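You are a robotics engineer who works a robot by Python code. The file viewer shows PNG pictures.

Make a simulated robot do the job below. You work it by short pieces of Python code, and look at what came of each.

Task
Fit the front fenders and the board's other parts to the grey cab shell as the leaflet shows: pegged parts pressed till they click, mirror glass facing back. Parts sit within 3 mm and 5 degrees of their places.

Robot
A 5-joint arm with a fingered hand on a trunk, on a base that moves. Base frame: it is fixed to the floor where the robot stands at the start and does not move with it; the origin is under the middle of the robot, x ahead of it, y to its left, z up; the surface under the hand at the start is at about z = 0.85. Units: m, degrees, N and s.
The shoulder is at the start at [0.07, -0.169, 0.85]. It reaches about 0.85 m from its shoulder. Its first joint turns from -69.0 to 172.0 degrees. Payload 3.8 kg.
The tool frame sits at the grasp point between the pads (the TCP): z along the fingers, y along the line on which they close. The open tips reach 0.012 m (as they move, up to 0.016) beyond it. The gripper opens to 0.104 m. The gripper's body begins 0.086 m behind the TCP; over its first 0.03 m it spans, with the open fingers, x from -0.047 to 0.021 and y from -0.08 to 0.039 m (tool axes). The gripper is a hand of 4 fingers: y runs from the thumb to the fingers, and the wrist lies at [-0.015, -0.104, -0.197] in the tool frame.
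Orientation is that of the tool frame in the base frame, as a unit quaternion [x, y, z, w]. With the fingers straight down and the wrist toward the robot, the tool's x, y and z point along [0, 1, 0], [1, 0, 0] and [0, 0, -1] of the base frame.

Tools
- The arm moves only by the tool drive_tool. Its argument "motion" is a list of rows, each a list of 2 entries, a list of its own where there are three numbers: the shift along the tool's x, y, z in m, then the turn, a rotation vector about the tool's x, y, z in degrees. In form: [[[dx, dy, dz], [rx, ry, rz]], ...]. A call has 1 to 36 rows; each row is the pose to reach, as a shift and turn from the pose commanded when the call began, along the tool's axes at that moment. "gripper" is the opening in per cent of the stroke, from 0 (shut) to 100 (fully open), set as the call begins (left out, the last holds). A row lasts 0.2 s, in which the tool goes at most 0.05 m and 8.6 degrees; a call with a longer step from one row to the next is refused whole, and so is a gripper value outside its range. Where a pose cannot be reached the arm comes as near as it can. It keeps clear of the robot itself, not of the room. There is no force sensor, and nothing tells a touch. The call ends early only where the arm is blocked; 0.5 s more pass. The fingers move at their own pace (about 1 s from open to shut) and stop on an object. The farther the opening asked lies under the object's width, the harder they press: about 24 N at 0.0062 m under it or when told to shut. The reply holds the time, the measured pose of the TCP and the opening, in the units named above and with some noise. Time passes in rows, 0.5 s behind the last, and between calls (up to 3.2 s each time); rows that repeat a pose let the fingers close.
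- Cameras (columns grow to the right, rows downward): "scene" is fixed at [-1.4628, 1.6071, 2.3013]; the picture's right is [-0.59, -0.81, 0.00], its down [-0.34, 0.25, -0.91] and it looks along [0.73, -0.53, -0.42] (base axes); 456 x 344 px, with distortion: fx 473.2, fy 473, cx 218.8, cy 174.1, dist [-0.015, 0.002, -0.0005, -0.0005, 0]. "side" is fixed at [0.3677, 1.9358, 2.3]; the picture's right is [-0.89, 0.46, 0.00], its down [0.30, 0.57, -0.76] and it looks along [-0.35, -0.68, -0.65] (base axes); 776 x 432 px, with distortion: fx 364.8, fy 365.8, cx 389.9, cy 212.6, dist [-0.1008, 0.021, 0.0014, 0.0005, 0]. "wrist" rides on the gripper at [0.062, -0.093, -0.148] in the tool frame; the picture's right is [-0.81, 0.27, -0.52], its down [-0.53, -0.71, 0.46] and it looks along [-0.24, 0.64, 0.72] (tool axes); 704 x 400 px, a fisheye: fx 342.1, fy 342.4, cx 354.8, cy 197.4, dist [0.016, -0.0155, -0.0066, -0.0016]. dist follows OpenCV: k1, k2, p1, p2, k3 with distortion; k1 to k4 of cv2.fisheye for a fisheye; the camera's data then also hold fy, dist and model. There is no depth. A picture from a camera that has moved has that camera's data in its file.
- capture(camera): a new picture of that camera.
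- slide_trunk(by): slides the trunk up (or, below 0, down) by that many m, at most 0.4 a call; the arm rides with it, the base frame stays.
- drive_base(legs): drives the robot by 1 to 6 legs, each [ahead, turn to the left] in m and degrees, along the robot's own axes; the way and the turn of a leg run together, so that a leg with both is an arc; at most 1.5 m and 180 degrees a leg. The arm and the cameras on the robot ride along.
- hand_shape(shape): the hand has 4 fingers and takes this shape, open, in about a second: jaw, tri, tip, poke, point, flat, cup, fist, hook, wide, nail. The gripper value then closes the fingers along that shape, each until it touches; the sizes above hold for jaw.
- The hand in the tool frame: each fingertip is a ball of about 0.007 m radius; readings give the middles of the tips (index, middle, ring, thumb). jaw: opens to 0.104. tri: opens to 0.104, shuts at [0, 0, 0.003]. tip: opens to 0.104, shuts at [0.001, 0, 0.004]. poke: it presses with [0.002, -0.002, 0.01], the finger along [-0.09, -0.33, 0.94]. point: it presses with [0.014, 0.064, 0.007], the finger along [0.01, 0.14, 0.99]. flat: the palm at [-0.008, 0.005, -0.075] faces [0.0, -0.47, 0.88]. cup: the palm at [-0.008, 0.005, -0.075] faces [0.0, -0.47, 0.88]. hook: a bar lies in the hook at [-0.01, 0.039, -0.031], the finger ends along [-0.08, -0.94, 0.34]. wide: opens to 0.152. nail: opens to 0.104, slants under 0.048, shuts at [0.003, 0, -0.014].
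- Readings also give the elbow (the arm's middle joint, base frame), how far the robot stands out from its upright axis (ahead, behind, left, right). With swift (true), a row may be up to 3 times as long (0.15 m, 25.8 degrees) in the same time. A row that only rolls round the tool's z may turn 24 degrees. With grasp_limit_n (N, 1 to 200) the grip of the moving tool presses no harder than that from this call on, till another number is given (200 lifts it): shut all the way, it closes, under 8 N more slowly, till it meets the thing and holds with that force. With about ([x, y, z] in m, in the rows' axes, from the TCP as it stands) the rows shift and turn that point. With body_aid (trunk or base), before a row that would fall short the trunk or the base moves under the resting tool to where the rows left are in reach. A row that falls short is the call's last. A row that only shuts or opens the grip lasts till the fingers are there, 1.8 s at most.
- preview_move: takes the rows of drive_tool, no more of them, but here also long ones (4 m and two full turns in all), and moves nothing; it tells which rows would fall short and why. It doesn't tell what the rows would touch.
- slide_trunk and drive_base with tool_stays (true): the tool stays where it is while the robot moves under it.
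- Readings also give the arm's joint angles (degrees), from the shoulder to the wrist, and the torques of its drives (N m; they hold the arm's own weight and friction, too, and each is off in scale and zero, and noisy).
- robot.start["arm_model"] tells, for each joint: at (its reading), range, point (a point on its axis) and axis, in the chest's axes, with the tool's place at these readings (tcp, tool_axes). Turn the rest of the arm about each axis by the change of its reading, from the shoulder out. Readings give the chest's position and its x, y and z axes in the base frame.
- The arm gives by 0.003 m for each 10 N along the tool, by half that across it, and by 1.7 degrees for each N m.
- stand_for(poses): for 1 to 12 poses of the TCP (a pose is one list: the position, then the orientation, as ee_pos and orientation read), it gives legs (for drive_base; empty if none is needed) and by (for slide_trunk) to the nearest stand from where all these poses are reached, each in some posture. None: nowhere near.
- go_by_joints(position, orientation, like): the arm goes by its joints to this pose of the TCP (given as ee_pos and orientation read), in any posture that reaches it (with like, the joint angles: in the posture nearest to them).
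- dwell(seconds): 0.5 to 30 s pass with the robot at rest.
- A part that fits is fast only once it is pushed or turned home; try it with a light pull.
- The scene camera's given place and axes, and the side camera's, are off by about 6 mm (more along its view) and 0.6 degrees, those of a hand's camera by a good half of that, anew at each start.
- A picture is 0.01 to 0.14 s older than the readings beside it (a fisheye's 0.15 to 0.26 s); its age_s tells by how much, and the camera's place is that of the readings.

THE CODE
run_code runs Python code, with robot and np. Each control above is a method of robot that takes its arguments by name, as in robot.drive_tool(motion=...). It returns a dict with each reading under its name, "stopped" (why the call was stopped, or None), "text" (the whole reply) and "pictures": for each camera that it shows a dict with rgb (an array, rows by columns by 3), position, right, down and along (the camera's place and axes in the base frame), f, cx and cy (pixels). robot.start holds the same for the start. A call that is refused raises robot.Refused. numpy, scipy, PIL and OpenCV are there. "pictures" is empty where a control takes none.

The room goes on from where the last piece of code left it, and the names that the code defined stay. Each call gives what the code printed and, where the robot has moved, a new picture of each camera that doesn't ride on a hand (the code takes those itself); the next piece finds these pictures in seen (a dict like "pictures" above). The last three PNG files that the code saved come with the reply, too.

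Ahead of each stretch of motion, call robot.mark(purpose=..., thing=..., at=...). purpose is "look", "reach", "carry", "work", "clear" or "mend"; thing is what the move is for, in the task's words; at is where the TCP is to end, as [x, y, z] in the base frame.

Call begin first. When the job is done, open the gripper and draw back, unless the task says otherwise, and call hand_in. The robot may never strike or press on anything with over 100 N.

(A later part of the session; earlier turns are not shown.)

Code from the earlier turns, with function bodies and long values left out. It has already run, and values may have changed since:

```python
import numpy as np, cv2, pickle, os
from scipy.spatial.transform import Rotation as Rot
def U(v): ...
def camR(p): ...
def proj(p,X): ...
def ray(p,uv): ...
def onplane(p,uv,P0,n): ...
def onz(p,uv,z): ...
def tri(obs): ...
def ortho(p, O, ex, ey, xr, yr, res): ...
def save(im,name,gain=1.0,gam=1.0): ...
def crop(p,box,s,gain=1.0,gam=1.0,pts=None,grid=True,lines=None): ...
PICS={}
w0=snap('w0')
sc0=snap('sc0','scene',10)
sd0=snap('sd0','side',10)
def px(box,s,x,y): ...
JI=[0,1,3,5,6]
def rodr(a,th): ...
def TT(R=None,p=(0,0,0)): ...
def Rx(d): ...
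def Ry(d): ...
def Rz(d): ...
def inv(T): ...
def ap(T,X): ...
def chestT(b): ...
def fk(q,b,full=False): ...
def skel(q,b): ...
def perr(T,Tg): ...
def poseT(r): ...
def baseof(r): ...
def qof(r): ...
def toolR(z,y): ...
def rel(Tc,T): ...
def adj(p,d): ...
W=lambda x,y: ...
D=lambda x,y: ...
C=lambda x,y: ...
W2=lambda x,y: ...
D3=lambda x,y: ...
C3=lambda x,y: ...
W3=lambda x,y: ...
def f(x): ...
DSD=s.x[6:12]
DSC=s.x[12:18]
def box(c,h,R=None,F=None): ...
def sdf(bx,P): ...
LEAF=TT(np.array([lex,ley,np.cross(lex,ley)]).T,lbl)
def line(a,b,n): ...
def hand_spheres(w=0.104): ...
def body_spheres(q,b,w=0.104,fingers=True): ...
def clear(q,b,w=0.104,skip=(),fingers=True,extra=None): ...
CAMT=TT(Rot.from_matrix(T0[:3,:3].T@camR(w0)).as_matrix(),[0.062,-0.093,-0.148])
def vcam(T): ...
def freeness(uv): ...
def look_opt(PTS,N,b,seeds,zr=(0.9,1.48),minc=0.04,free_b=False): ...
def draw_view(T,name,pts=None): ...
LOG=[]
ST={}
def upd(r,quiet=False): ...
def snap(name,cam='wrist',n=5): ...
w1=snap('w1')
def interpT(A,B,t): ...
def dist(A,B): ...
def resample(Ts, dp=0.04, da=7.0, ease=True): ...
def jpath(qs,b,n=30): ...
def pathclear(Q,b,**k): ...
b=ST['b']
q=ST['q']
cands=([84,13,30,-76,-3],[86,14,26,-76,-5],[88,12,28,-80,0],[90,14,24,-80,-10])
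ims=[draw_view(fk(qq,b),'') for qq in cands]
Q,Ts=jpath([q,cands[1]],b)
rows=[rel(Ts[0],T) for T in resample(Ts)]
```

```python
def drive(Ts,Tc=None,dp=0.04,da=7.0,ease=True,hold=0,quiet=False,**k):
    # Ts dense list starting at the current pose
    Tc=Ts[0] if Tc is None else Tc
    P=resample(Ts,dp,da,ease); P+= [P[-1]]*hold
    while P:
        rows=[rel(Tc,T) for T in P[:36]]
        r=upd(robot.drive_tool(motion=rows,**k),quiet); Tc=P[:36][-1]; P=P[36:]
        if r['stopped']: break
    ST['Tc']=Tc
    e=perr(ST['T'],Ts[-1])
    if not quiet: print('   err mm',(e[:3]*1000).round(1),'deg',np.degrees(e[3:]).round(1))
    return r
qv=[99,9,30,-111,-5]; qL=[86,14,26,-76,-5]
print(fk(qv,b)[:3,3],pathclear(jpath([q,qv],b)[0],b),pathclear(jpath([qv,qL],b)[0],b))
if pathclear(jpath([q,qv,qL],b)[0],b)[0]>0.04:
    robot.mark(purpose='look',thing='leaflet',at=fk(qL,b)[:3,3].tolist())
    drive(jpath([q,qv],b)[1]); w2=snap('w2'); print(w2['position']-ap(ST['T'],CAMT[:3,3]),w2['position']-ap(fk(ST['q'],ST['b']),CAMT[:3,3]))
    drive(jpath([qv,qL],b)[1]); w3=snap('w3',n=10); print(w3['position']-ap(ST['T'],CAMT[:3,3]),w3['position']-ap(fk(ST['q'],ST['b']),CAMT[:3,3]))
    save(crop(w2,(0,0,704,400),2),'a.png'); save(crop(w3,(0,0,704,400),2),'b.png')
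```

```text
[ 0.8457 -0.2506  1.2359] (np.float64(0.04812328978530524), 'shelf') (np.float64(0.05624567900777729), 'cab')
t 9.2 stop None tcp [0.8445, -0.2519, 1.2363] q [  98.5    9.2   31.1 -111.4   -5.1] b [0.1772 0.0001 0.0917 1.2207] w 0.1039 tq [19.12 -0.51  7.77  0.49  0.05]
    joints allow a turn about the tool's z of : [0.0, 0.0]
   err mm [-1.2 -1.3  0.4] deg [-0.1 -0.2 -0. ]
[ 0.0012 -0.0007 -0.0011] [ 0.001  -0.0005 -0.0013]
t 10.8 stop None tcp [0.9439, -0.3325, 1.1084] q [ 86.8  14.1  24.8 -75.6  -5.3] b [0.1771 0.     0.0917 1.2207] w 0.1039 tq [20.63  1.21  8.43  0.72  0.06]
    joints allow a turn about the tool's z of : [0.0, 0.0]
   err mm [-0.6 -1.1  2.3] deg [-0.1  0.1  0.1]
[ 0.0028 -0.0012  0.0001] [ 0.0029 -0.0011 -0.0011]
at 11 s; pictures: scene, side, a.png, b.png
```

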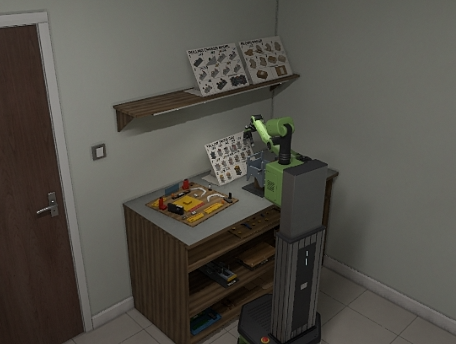

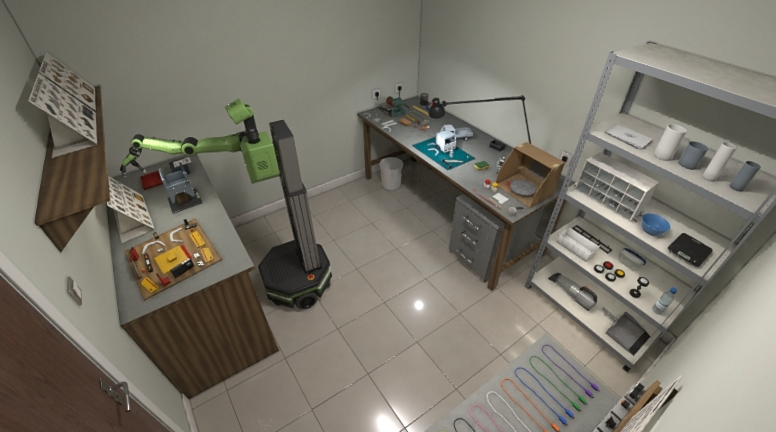

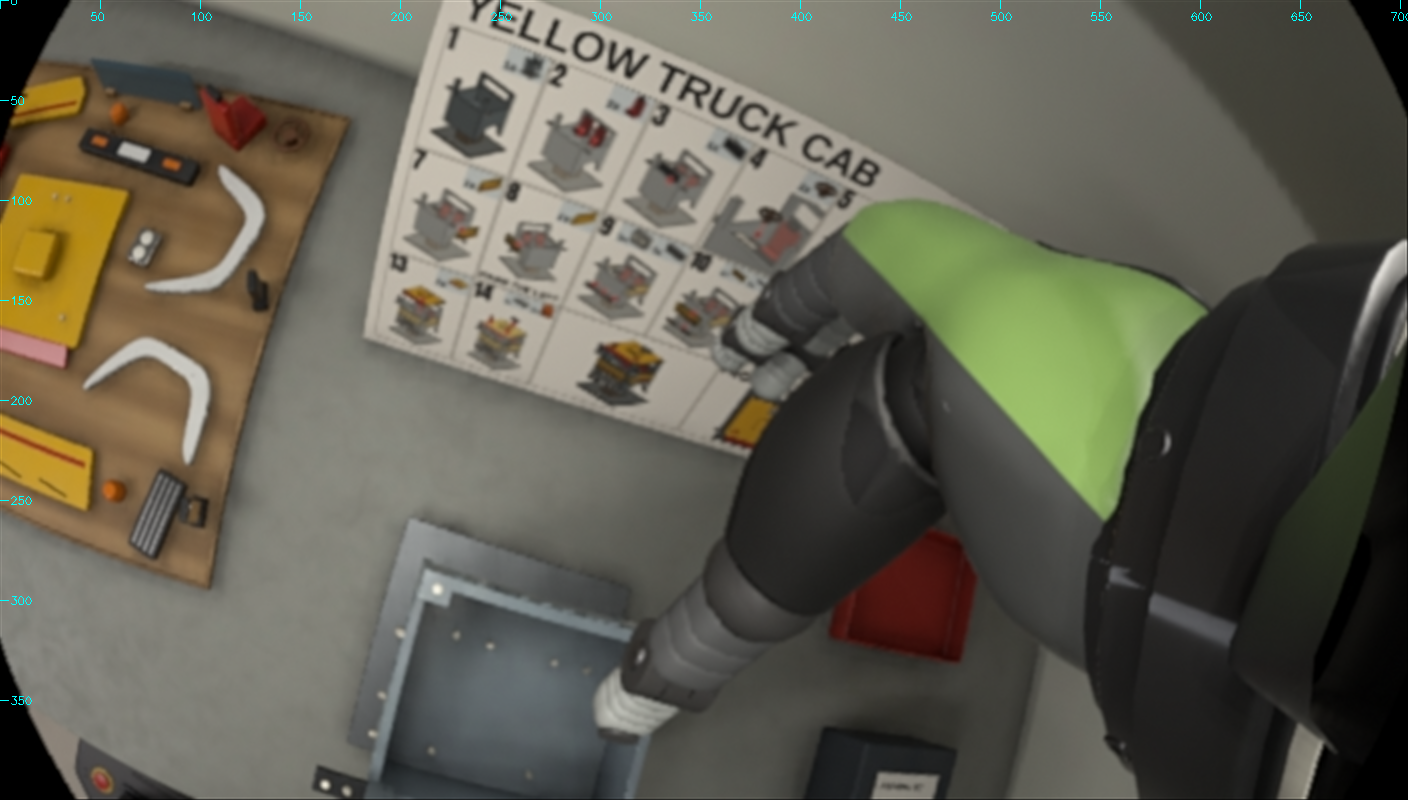

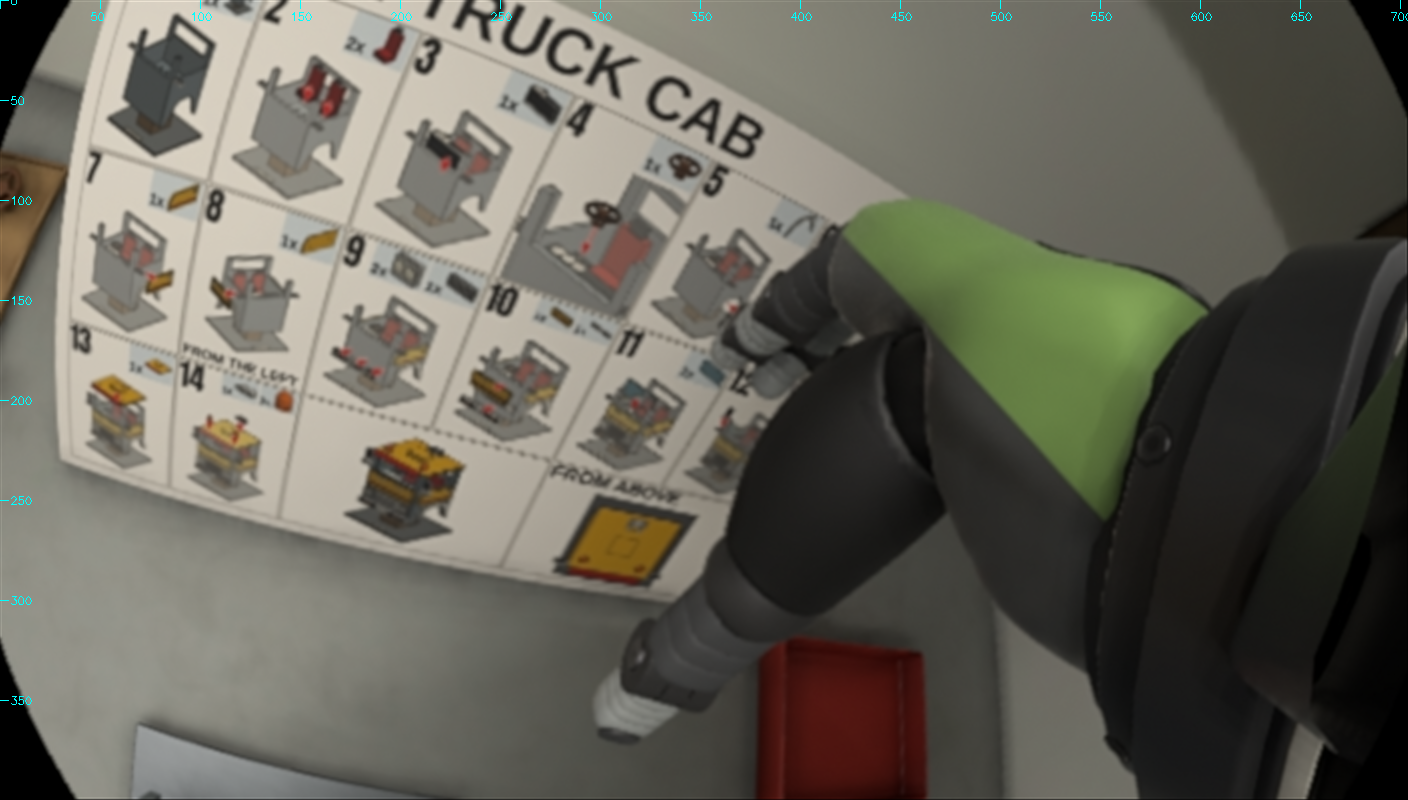

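```python
def deconv(im,sig=1.0,K=0.004):
    im=np.array(im,np.float32); P=24; a=cv2.copyMakeBorder(im,P,P,P,P,cv2.BORDER_REFLECT); h,w=a.shape[:2]
    fy=np.fft.fftfreq(h)[:,None]; fx=np.fft.rfftfreq(w)[None,:]; H=np.exp(-2*np.pi**2*sig**2*(fx**2+fy**2)); G=H*(1+K)/(H*H+K)
    return np.stack([np.fft.irfft2(np.fft.rfft2(a[...,c])*G,(h,w)) for c in range(3)],-1)[P:-P,P:-P].astype(np.float32)
def sharp(p,sig=1.0,K=0.004):
    q=dict(p); q['rgb']=deconv(p['rgb'],sig,K); return q
w3=snap('w3',n=24); s3=sharp(w3,1.05,0.003)
ex,ey=LEAF[:3,0],LEAF[:3,1]; O=LEAF[:3,3]
save(ortho(s3,O,ex,ey,(-0.01,0.42),(-0.01,0.31),0.0003),'a.png',1.25)
save(ortho(s3,O,ex,ey,(0.06,0.29),(0.17,0.28),0.00016),'b.png',1.25)
save(ortho(s3,O,ex,ey,(0.06,0.38),(0.0,0.19),0.00022),'c.png',1.25)
```

```text
at 11 s; pictures: a.png, b.png, c.png
```

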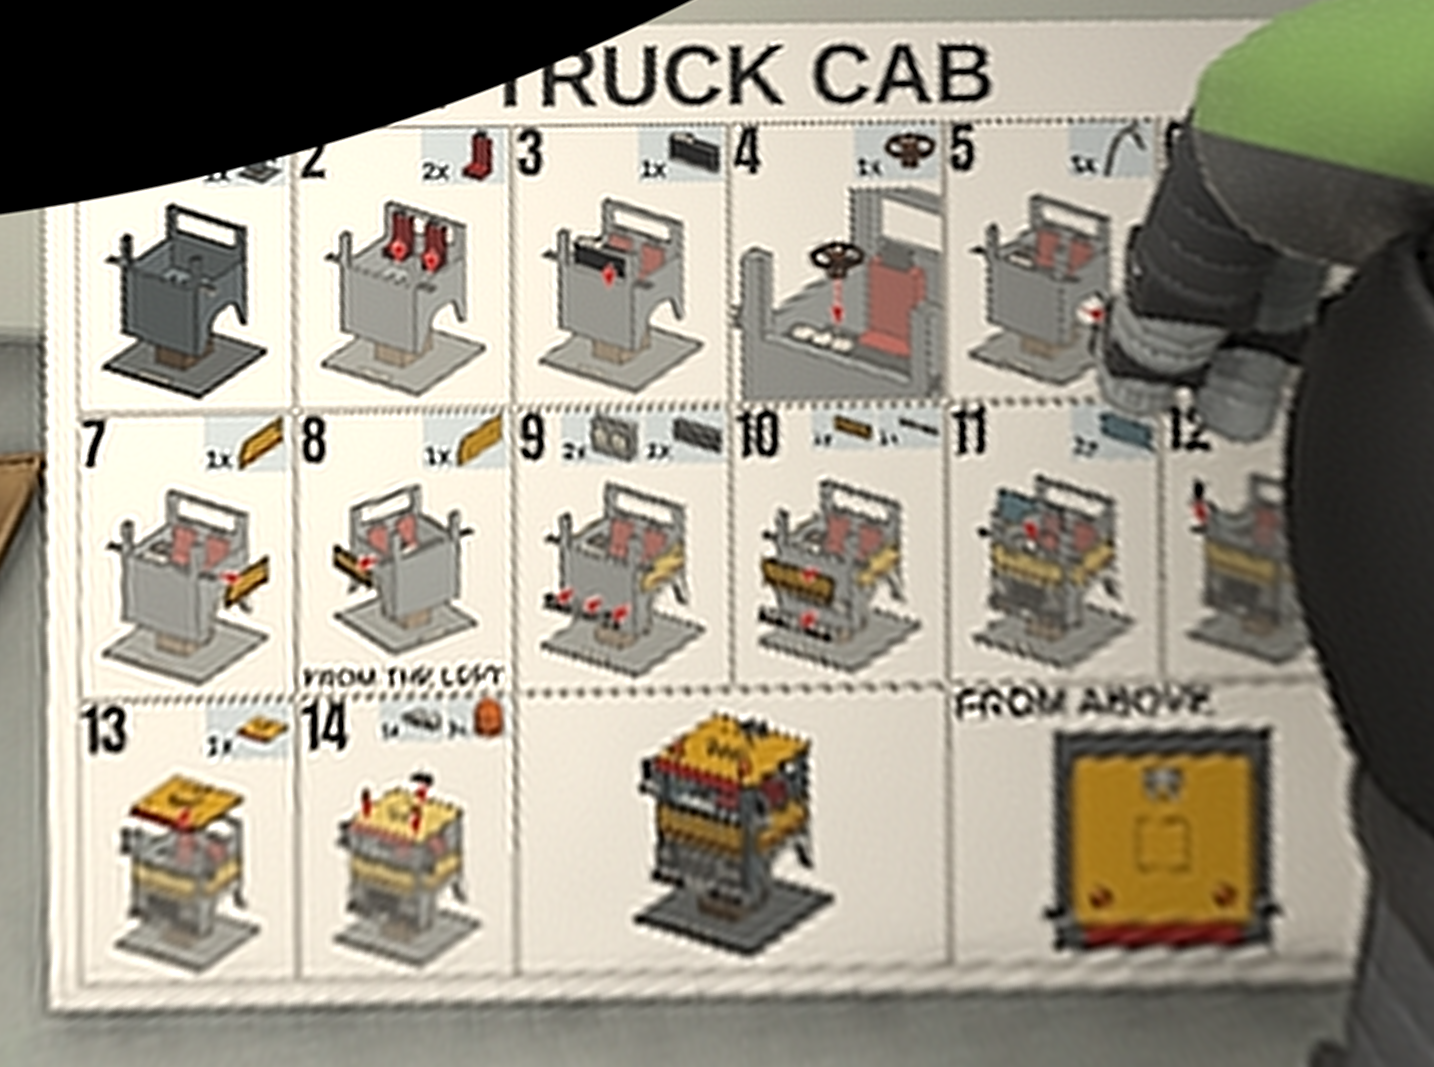

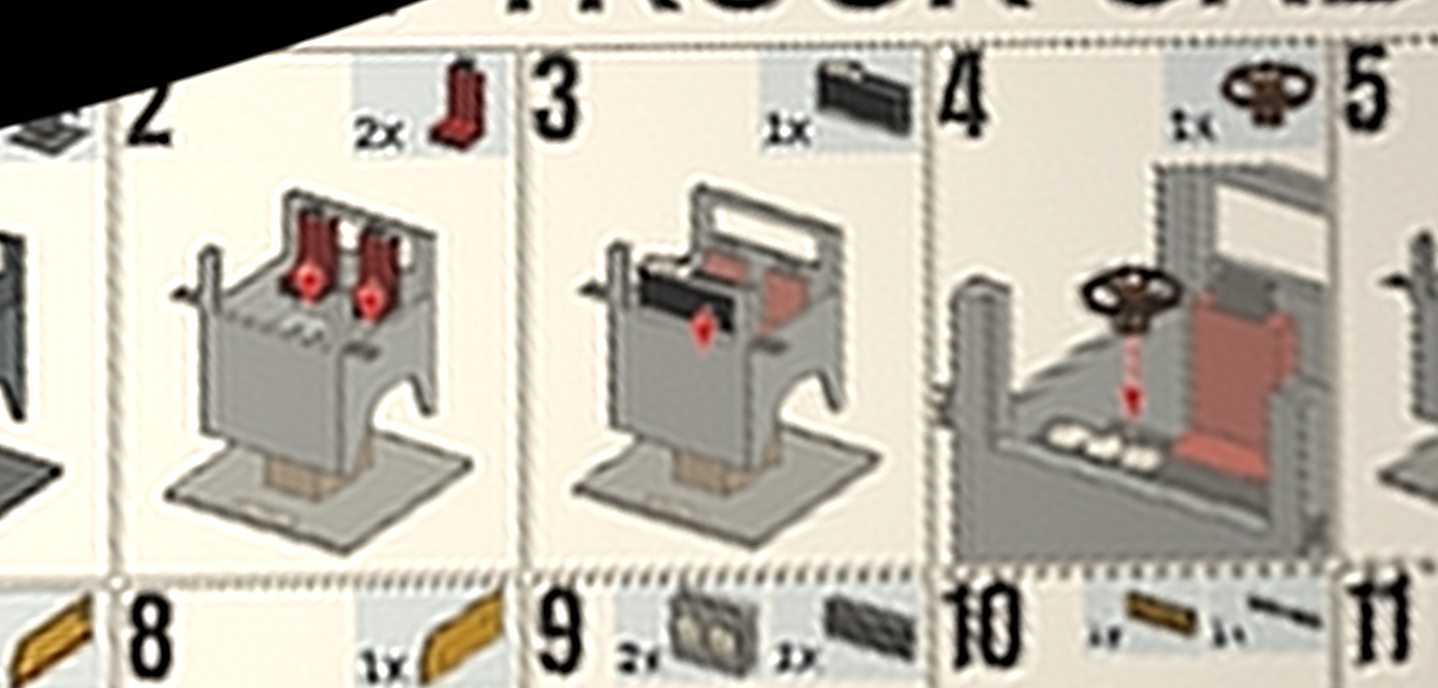

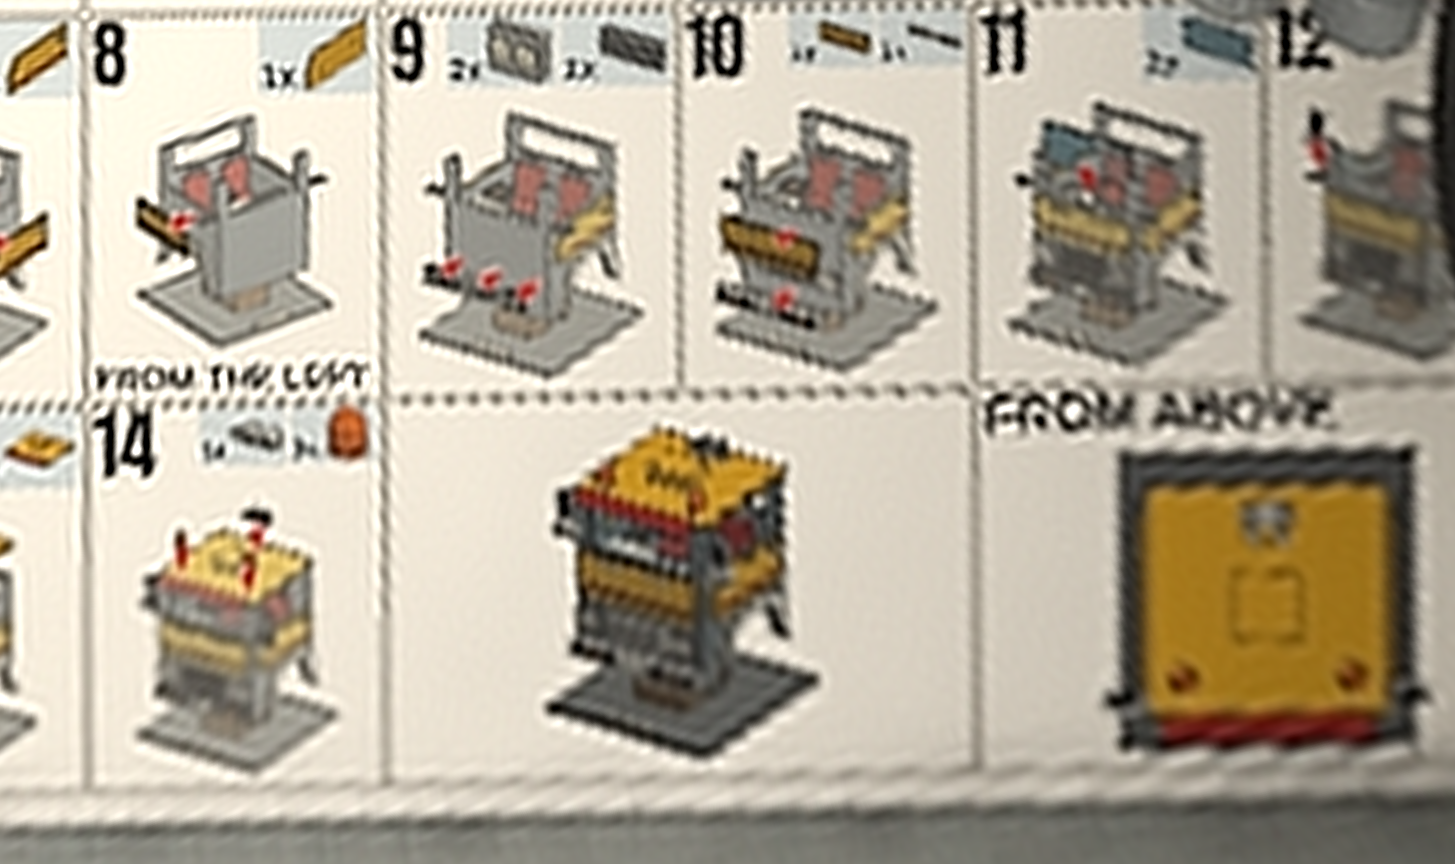

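```python
# refine the leaflet plane from w0..w3
def rect(p,res=0.0005): return ortho(p,O,ex,ey,(-0.01,0.42),(-0.01,0.31),res)
obs={'bl':[(w0,(297.5,122.5)),(w1,(208,268.5)),(w2,(182,168)),(w3,(30,229.5))],
     'tl':[(w1,(256,160)),(adj(sd0,DSD),D(80,447)[1]),(adj(sc0,DSC),C(482,172)[1])]}
for k,o in obs.items(): print(k,*tri(o))
LPb=ap(LEAF,[[a,c,0] for a in (0.10,0.21,0.30,0.385) for c in (0.03,0.08,0.15)])
b=ST['b']
res=look_opt(LPb,LEAF[:3,2],b,[[80,12,30,-40,0,122],[60,10,40,-60,0,130],[70,10,40,-30,60,125],[70,10,40,-30,-60,125],[60,15,40,-30,-100,125],[50,15,40,-50,30,135]],zr=(1.1,1.4),minc=0.035)
ims=[]
for c,x in res:
    bb=np.r_[b[:3],x[5]/100]; T=fk(x[:5],bb); p=vcam(T); print(round(c,3),x.round(1),T[:3,3],p['position'],clear(x[:5],bb),freeness(proj(p,LPb)).min(),np.linalg.norm(LPb-p['position'],axis=1).mean()); ims.append(draw_view(T,'',LPb))
print(np.linalg.norm(LPb-w3['position'],axis=1).mean())
save(np.vstack([np.hstack(ims[:2]),np.hstack(ims[2:4])]),'a.png')
save(crop(sharp(w1),(0,120,210,360),5.5,1.2),'b.png')
```

```text
bl [ 0.931  -0.0697  0.8521] [-0.1  0.9  0.7 -0.2  0.8 -1.3 -1.1  0.5]
tl [ 1.0698 -0.0413  1.1209] [ 0.2 -0.3  0.8  0.5  0.1 -0.2]
0.308 [ 68.7  16.2  24.7 -47.2 -10.1 128.9   0.1] [ 0.9654 -0.3828  1.0119] [ 0.8646 -0.2774  1.1264] (np.float64(0.032888892654748404), 'leaf') -5.768629 0.27107810055843135
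0.311 [ 82.   17.1  17.6 -55.3 -15.  119.5   0.1] [ 0.9669 -0.3898  1.0149] [ 0.8686 -0.2882  1.135 ] (np.float64(0.0325944324194992), 'leaf') -6.651112 0.27425580448619924
0.338 [ 79.1  18.9  24.1 -78.1  25.3 120.4   0.1] [ 0.9108 -0.3736  0.9996] [ 0.8926 -0.304   1.1705] (np.float64(0.032245048164425076), 'cab') -10.547745 0.2899095408935092
0.344 [ 62.7   9.9  38.7 -44.3 -56.1 133.6   0.1] [ 1.0005 -0.3255  1.0934] [ 0.8401 -0.2491  1.1469] (np.float64(0.03229789338854231), 'leaf') -14.0054245 0.3031708495187053
0.379 [ 63.2  11.1  43.6 -53.   -4.3 128.8   0.1] [ 0.9893 -0.3059  1.0602] [ 0.8683 -0.2115  1.1644] (np.float64(0.029262187993127894), 'cab') -18.587439 0.3094445705182481
0.426 [  57.3    4.9   34.3  -34.4 -106.2  140.     0.1] [ 1.0114 -0.2747  1.1008] [ 0.8307 -0.2633  1.1412] (np.float64(0.018856915141514656), 'cab') -57.59031 0.3027088121501275
0.37375344514981723
at 11 s; pictures: a.png, b.png
```

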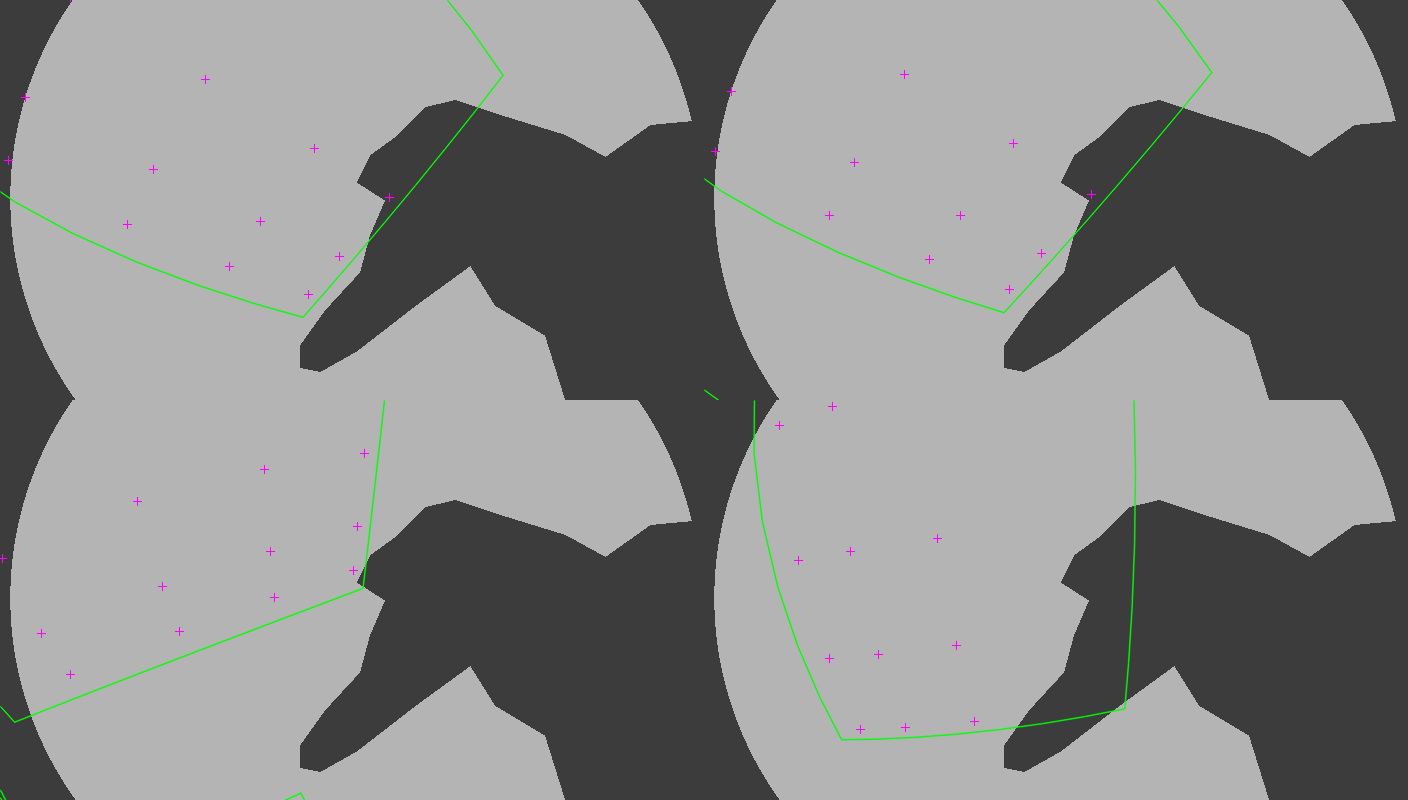

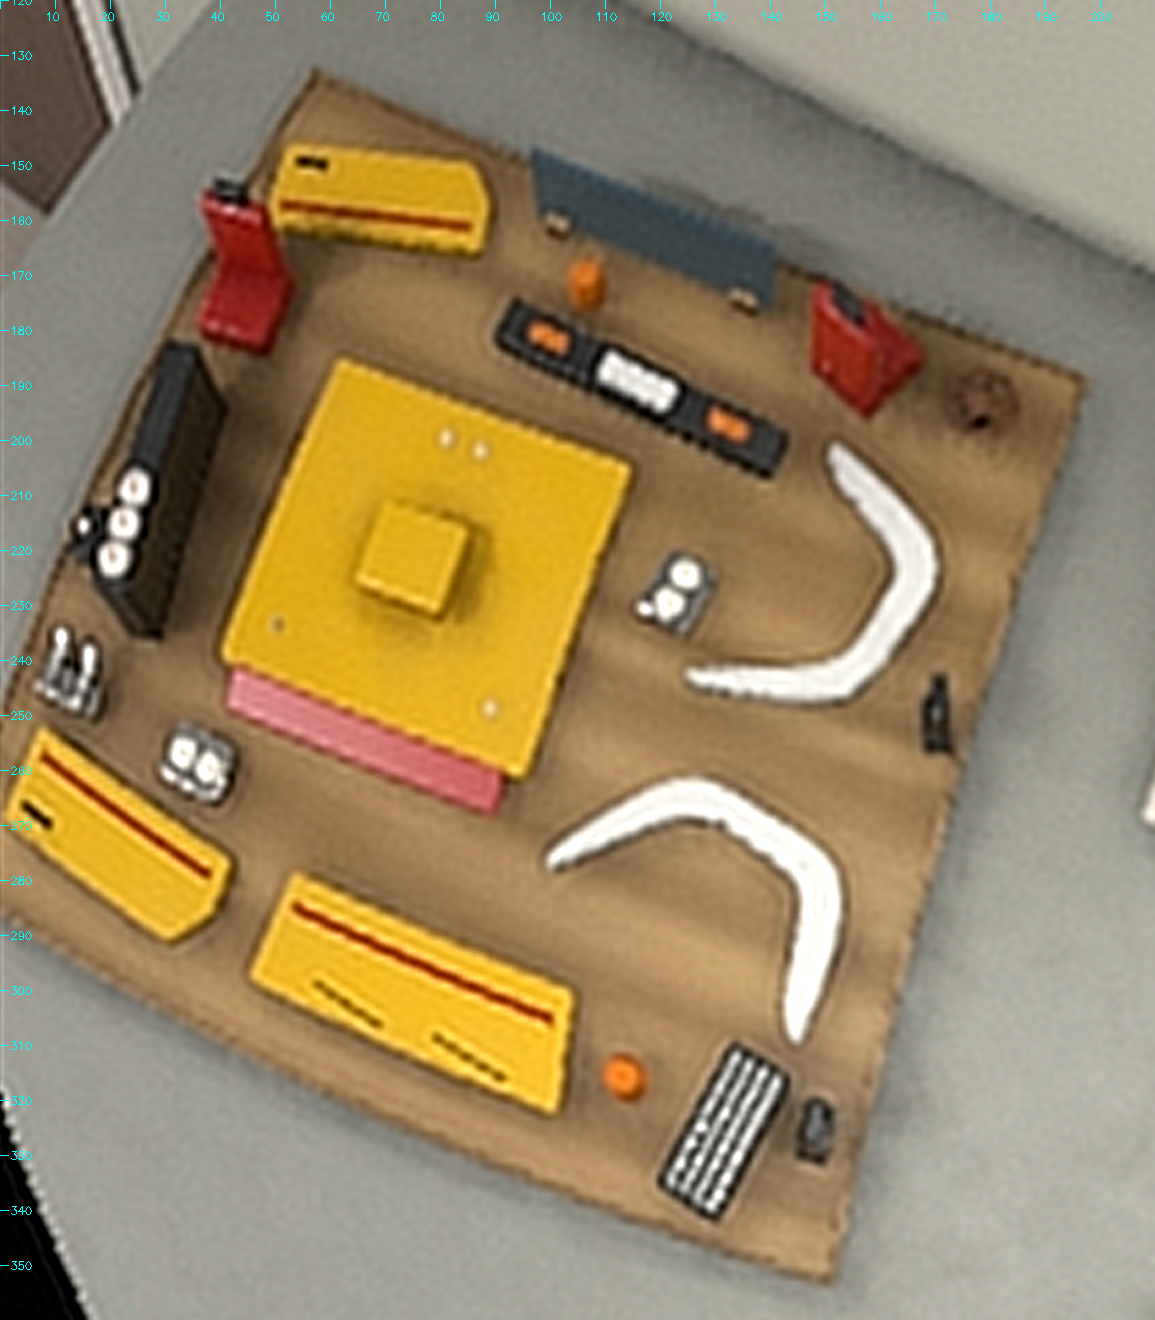

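```python
res=look_opt(LPb,LEAF[:3,2],b,[[80,17,20,-55,-15,122.07],[78,15,22,-52,-10,122.07]],zr=(1.2206,1.2208),minc=0.038)
c,x=res[0]; qL2=x[:5]; Q,Ts=jpath([qL,qL2],b); print(qL2,Ts[-1][:3,3],pathclear(Q,b))
robot.mark(purpose='look',thing='leaflet',at=Ts[-1][:3,3].tolist())
drive(Ts,dp=0.025)
w4=snap('w4',n=24); print(w4['position']-ap(ST['T'],CAMT[:3,3]),w4['position']-ap(fk(ST['q'],ST['b']),CAMT[:3,3]))
s4=sharp(w4,1.05,0.003)
save(ortho(s4,O,ex,ey,(0.03,0.43),(-0.01,0.29),0.00028),'a.png',1.2)
save(ortho(s4,O,ex,ey,(0.13,0.41),(-0.005,0.10),0.00018),'b.png',1.2)
save(ortho(s4,O,ex,ey,(0.13,0.41),(0.09,0.27),0.00019),'c.png',1.2)
```

```text
[ 79.3292  16.8811  19.6605 -55.0446 -15.0374] [ 0.9659 -0.3879  1.023 ] (np.float64(0.0368686396025165), 'leaf')
t 12.5 stop None tcp [0.9671, -0.3882, 1.022] q [ 80.   16.9  18.4 -54.2 -14.9] b [0.1771 0.     0.0917 1.2207] w 0.1039 tq [19.72  1.5   8.19  0.87  0.1 ]
    joints allow a turn about the tool's z of : [0.0, 0.0]
   err mm [ 1.2 -0.3 -1. ] deg [ 0.2 -0.3 -0.3]
[ 0.0014  0.     -0.0004] [ 0.0017  0.0001 -0.0025]
at 12 s; pictures: scene, side, a.png, b.png, c.png
```

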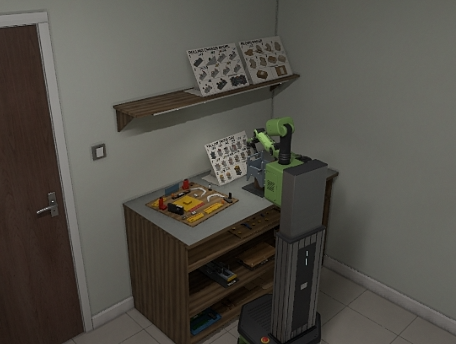

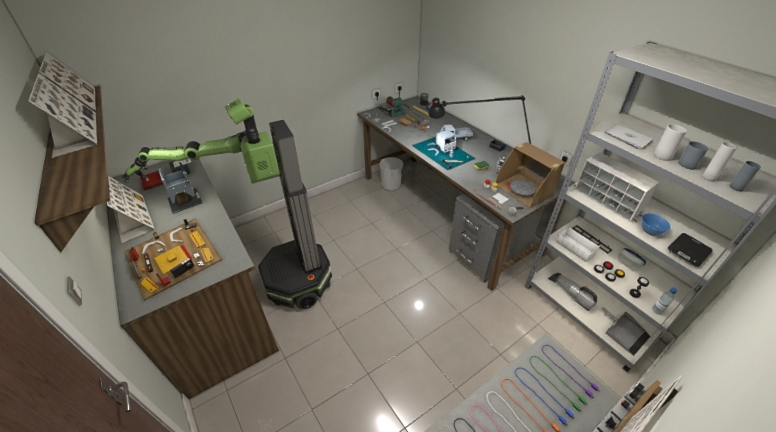

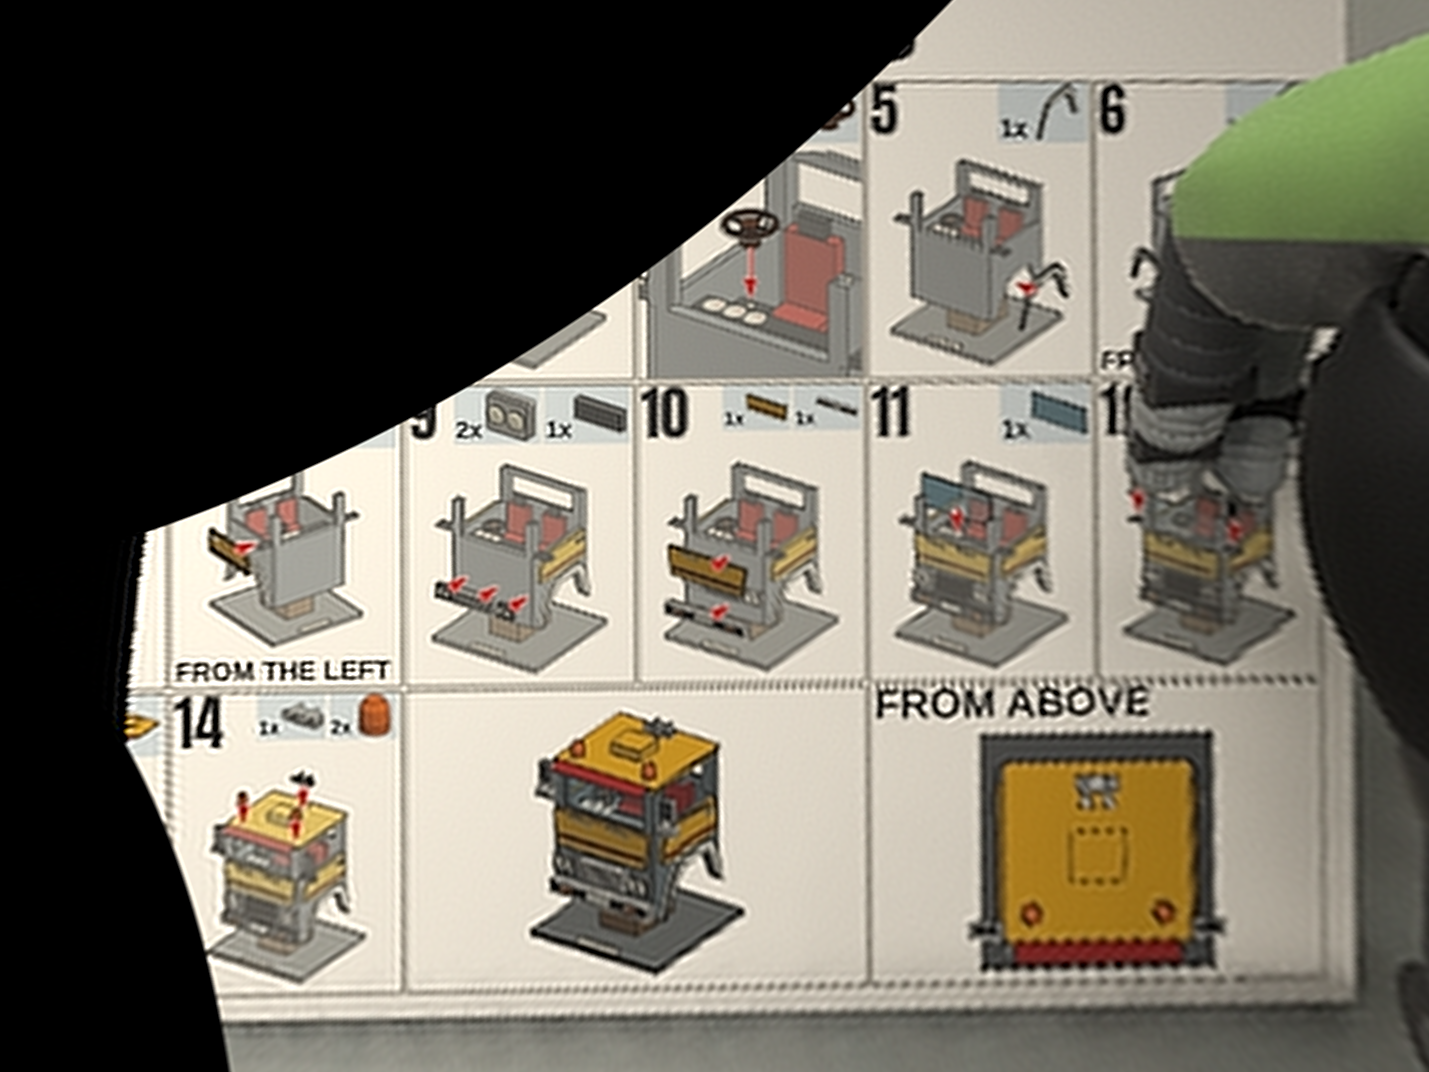

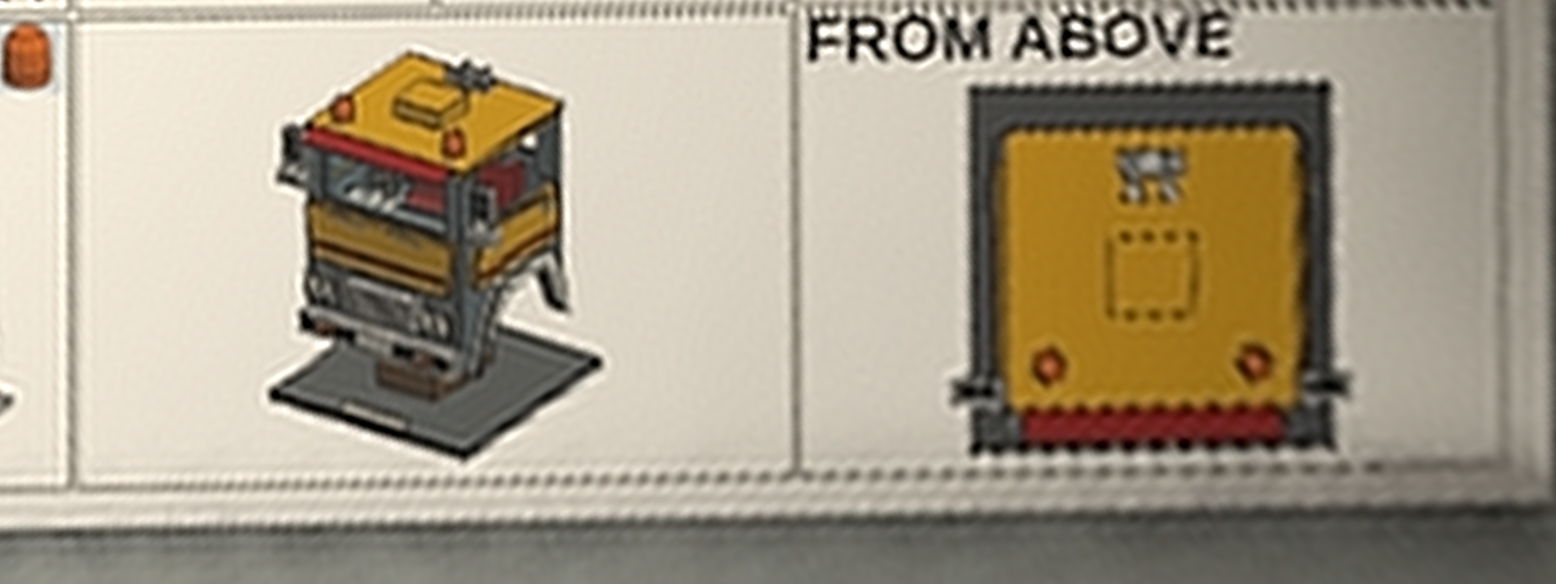

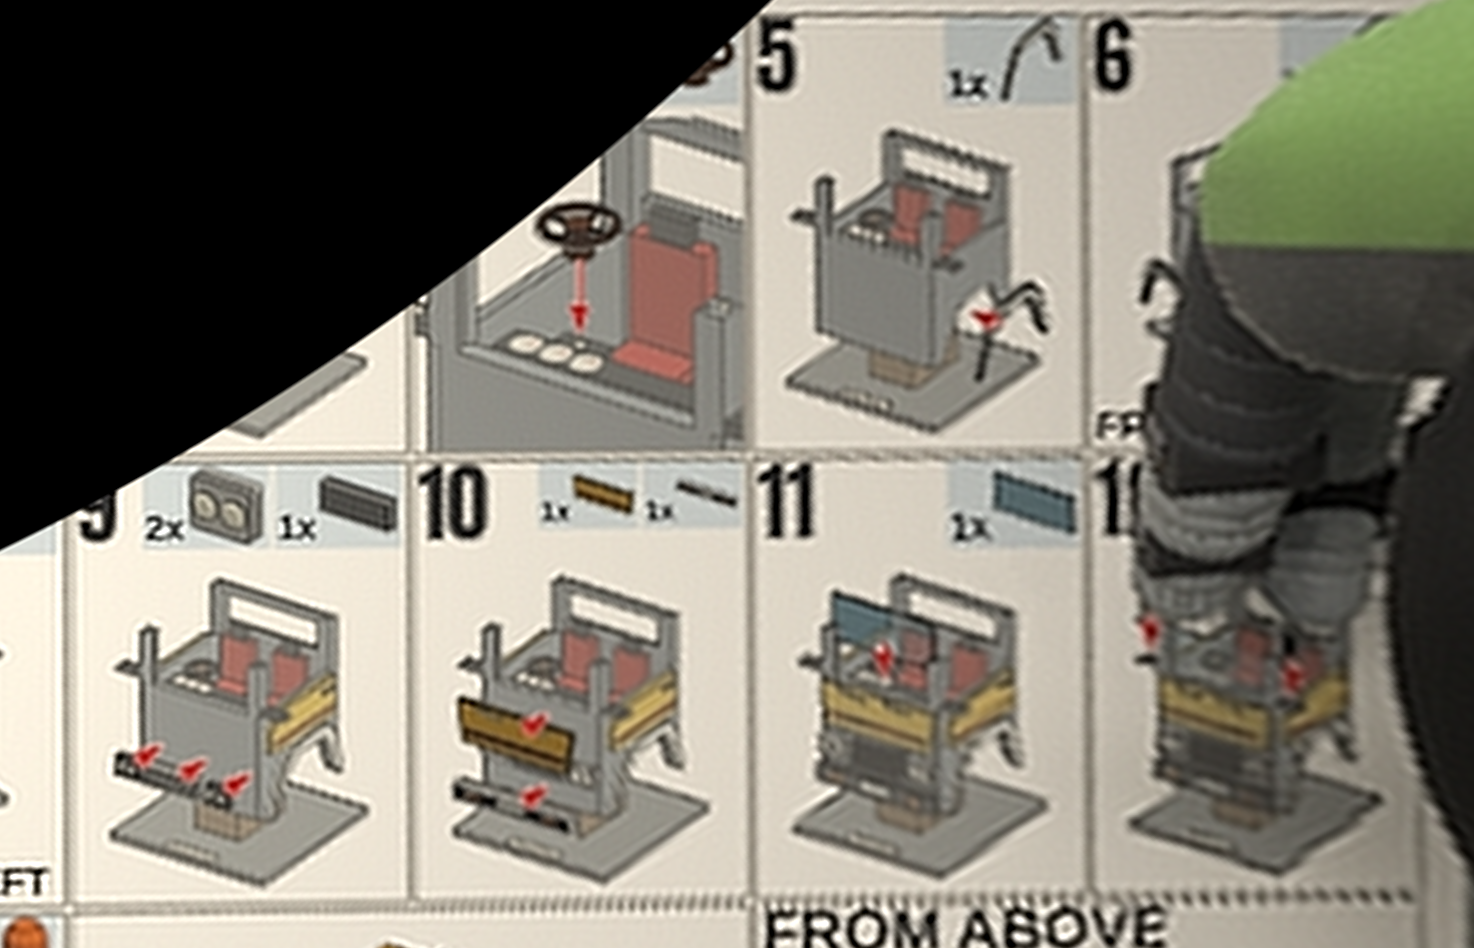

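```python
BRD=TT(Rz(14.7),[0.688,-0.0509,0.856])
def grid_im(im,xr,yr,res,st=0.02,gain=1.0):
    im=np.clip(im*gain,0,255).astype(np.uint8).copy()
    for a in np.arange(np.ceil(xr[0]/st)*st,xr[1],st):
        u=int(round((a-xr[0])/res)); cv2.line(im,(u,0),(u,8),(0,255,255),1); cv2.putText(im,'%d'%round(a*1000),(u-10,20),0,0.36,(0,255,255),1)
    for a in np.arange(np.ceil(yr[0]/st)*st,yr[1],st):
        v=int(round((yr[1]-a)/res)); cv2.line(im,(0,v),(8,v),(0,255,255),1); cv2.putText(im,'%d'%round(a*1000),(10,v+4),0,0.36,(0,255,255),1)
    return im
def bortho(p,h,xr=(-0.46,0.02),yr=(-0.02,0.44),res=0.0004,gain=1.2):
    # right = -board y, up = board x
    return grid_im(ortho(p,ap(BRD,[0,0,h]),-BRD[:3,1],BRD[:3,0],xr,yr,res),xr,yr,res,gain=gain)
save(bortho(sharp(w1),0.006),'a.png'); save(bortho(sharp(w0),0.006),'b.png')
save(np.hstack([ortho(s4,O,ex,ey,(0.225,0.255),(0.2,0.24),0.00005),ortho(s3,O,ex,ey,(0.225,0.275),(0.22,0.26),0.00005)]),'c.png',1.3)
```

```text
Traceback (most recent call last):
  File "code16", line 14, in <module>
    save(np.hstack([ortho(s4,O,ex,ey,(0.225,0.255),(0.2,0.24),0.00005),ortho(s3,O,ex,ey,(0.225,0.275),(0.22,0.26),0.00005)]),'c.png',1.3)
         ~~~~~~~~~^^^^^^^^^^^^^^^^^^^^^^^^^^^^^^^^^^^^^^^^^^^^^^^^^^^^^^^^^^^^^^^^^^^^^^^^^^^^^^^^^^^^^^^^^^^^^^^^^^^^^^^^^^
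ValueError: all the input array dimensions except for the concatenation axis must match exactly, but along dimension 0, the array at index 0 has size 800 and the array at index 1 has size 801
at 12 s; pictures: a.png, b.png
```

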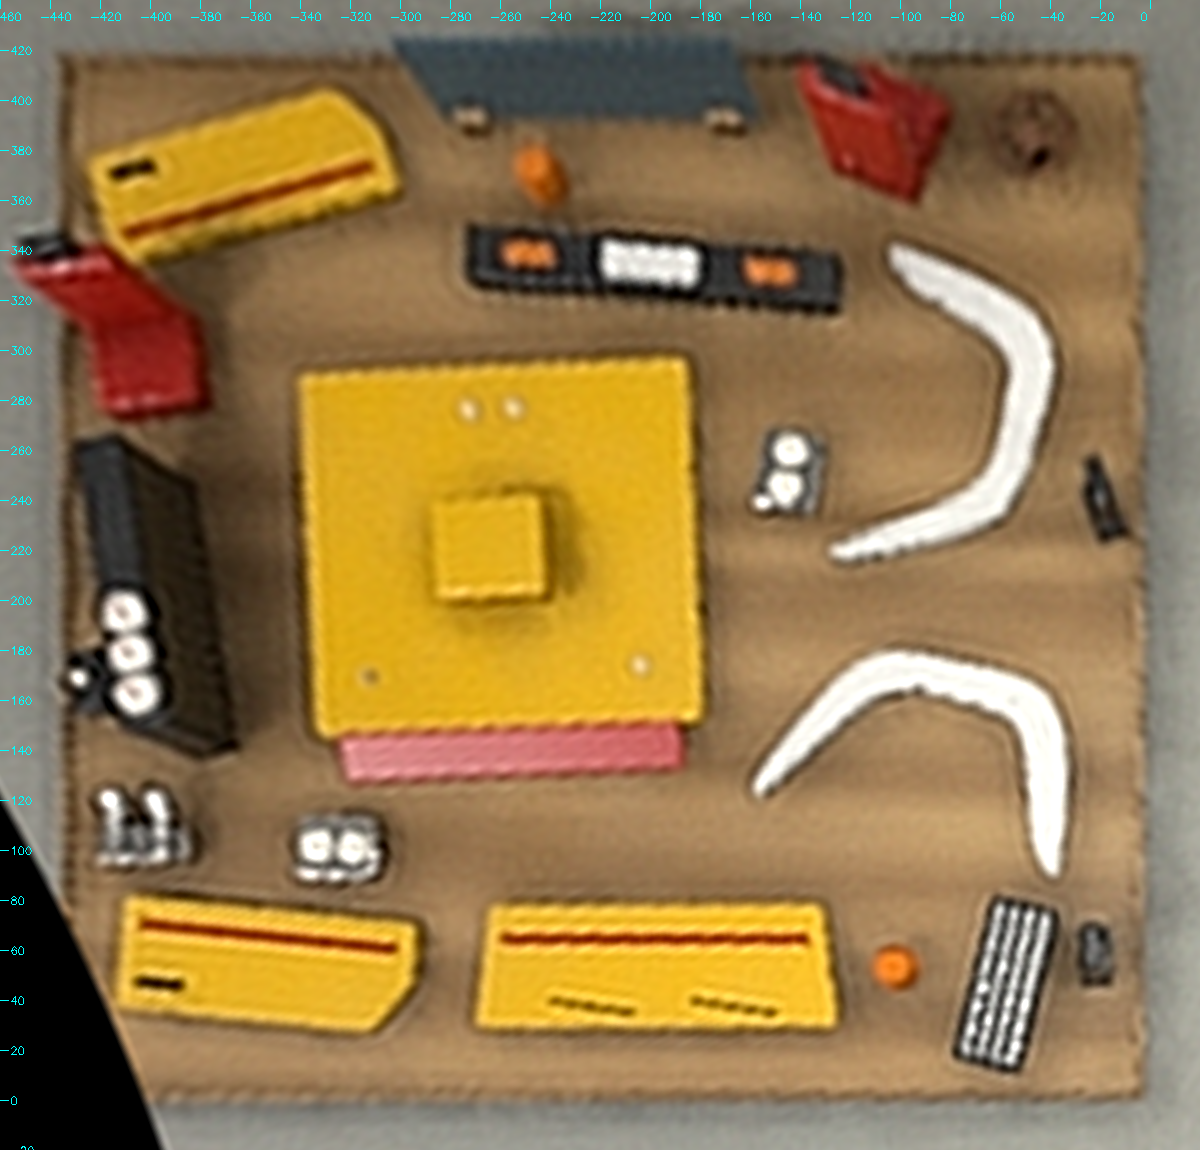

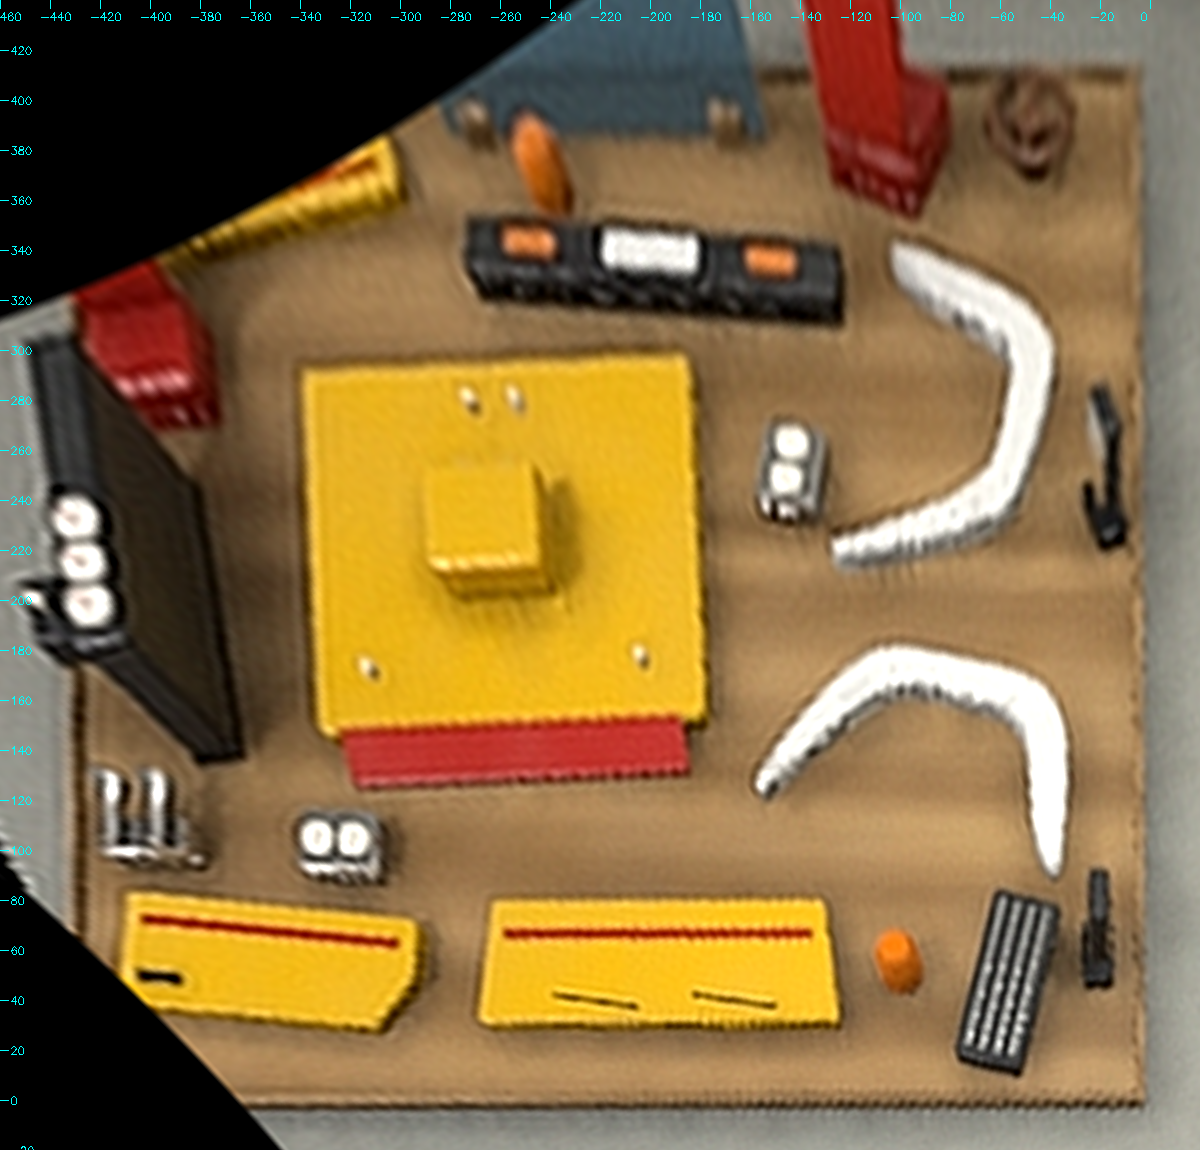

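```python
save(crop(sharp(w2),(140,245,350,400),6.5,1.3),'a.png'); save(crop(sharp(w1),(195,315,355,400),8,1.1),'b.png')
a=ortho(s4,O,ex,ey,(0.222,0.258),(0.2,0.24),0.00006); c=ortho(s3,O,ex,ey,(0.22,0.275),(0.195,0.265),0.0001)
save(np.hstack([a[:660],c[:660]]),'c.png',1.3)
```

```text
at 12 s; pictures: a.png, b.png, c.png
```

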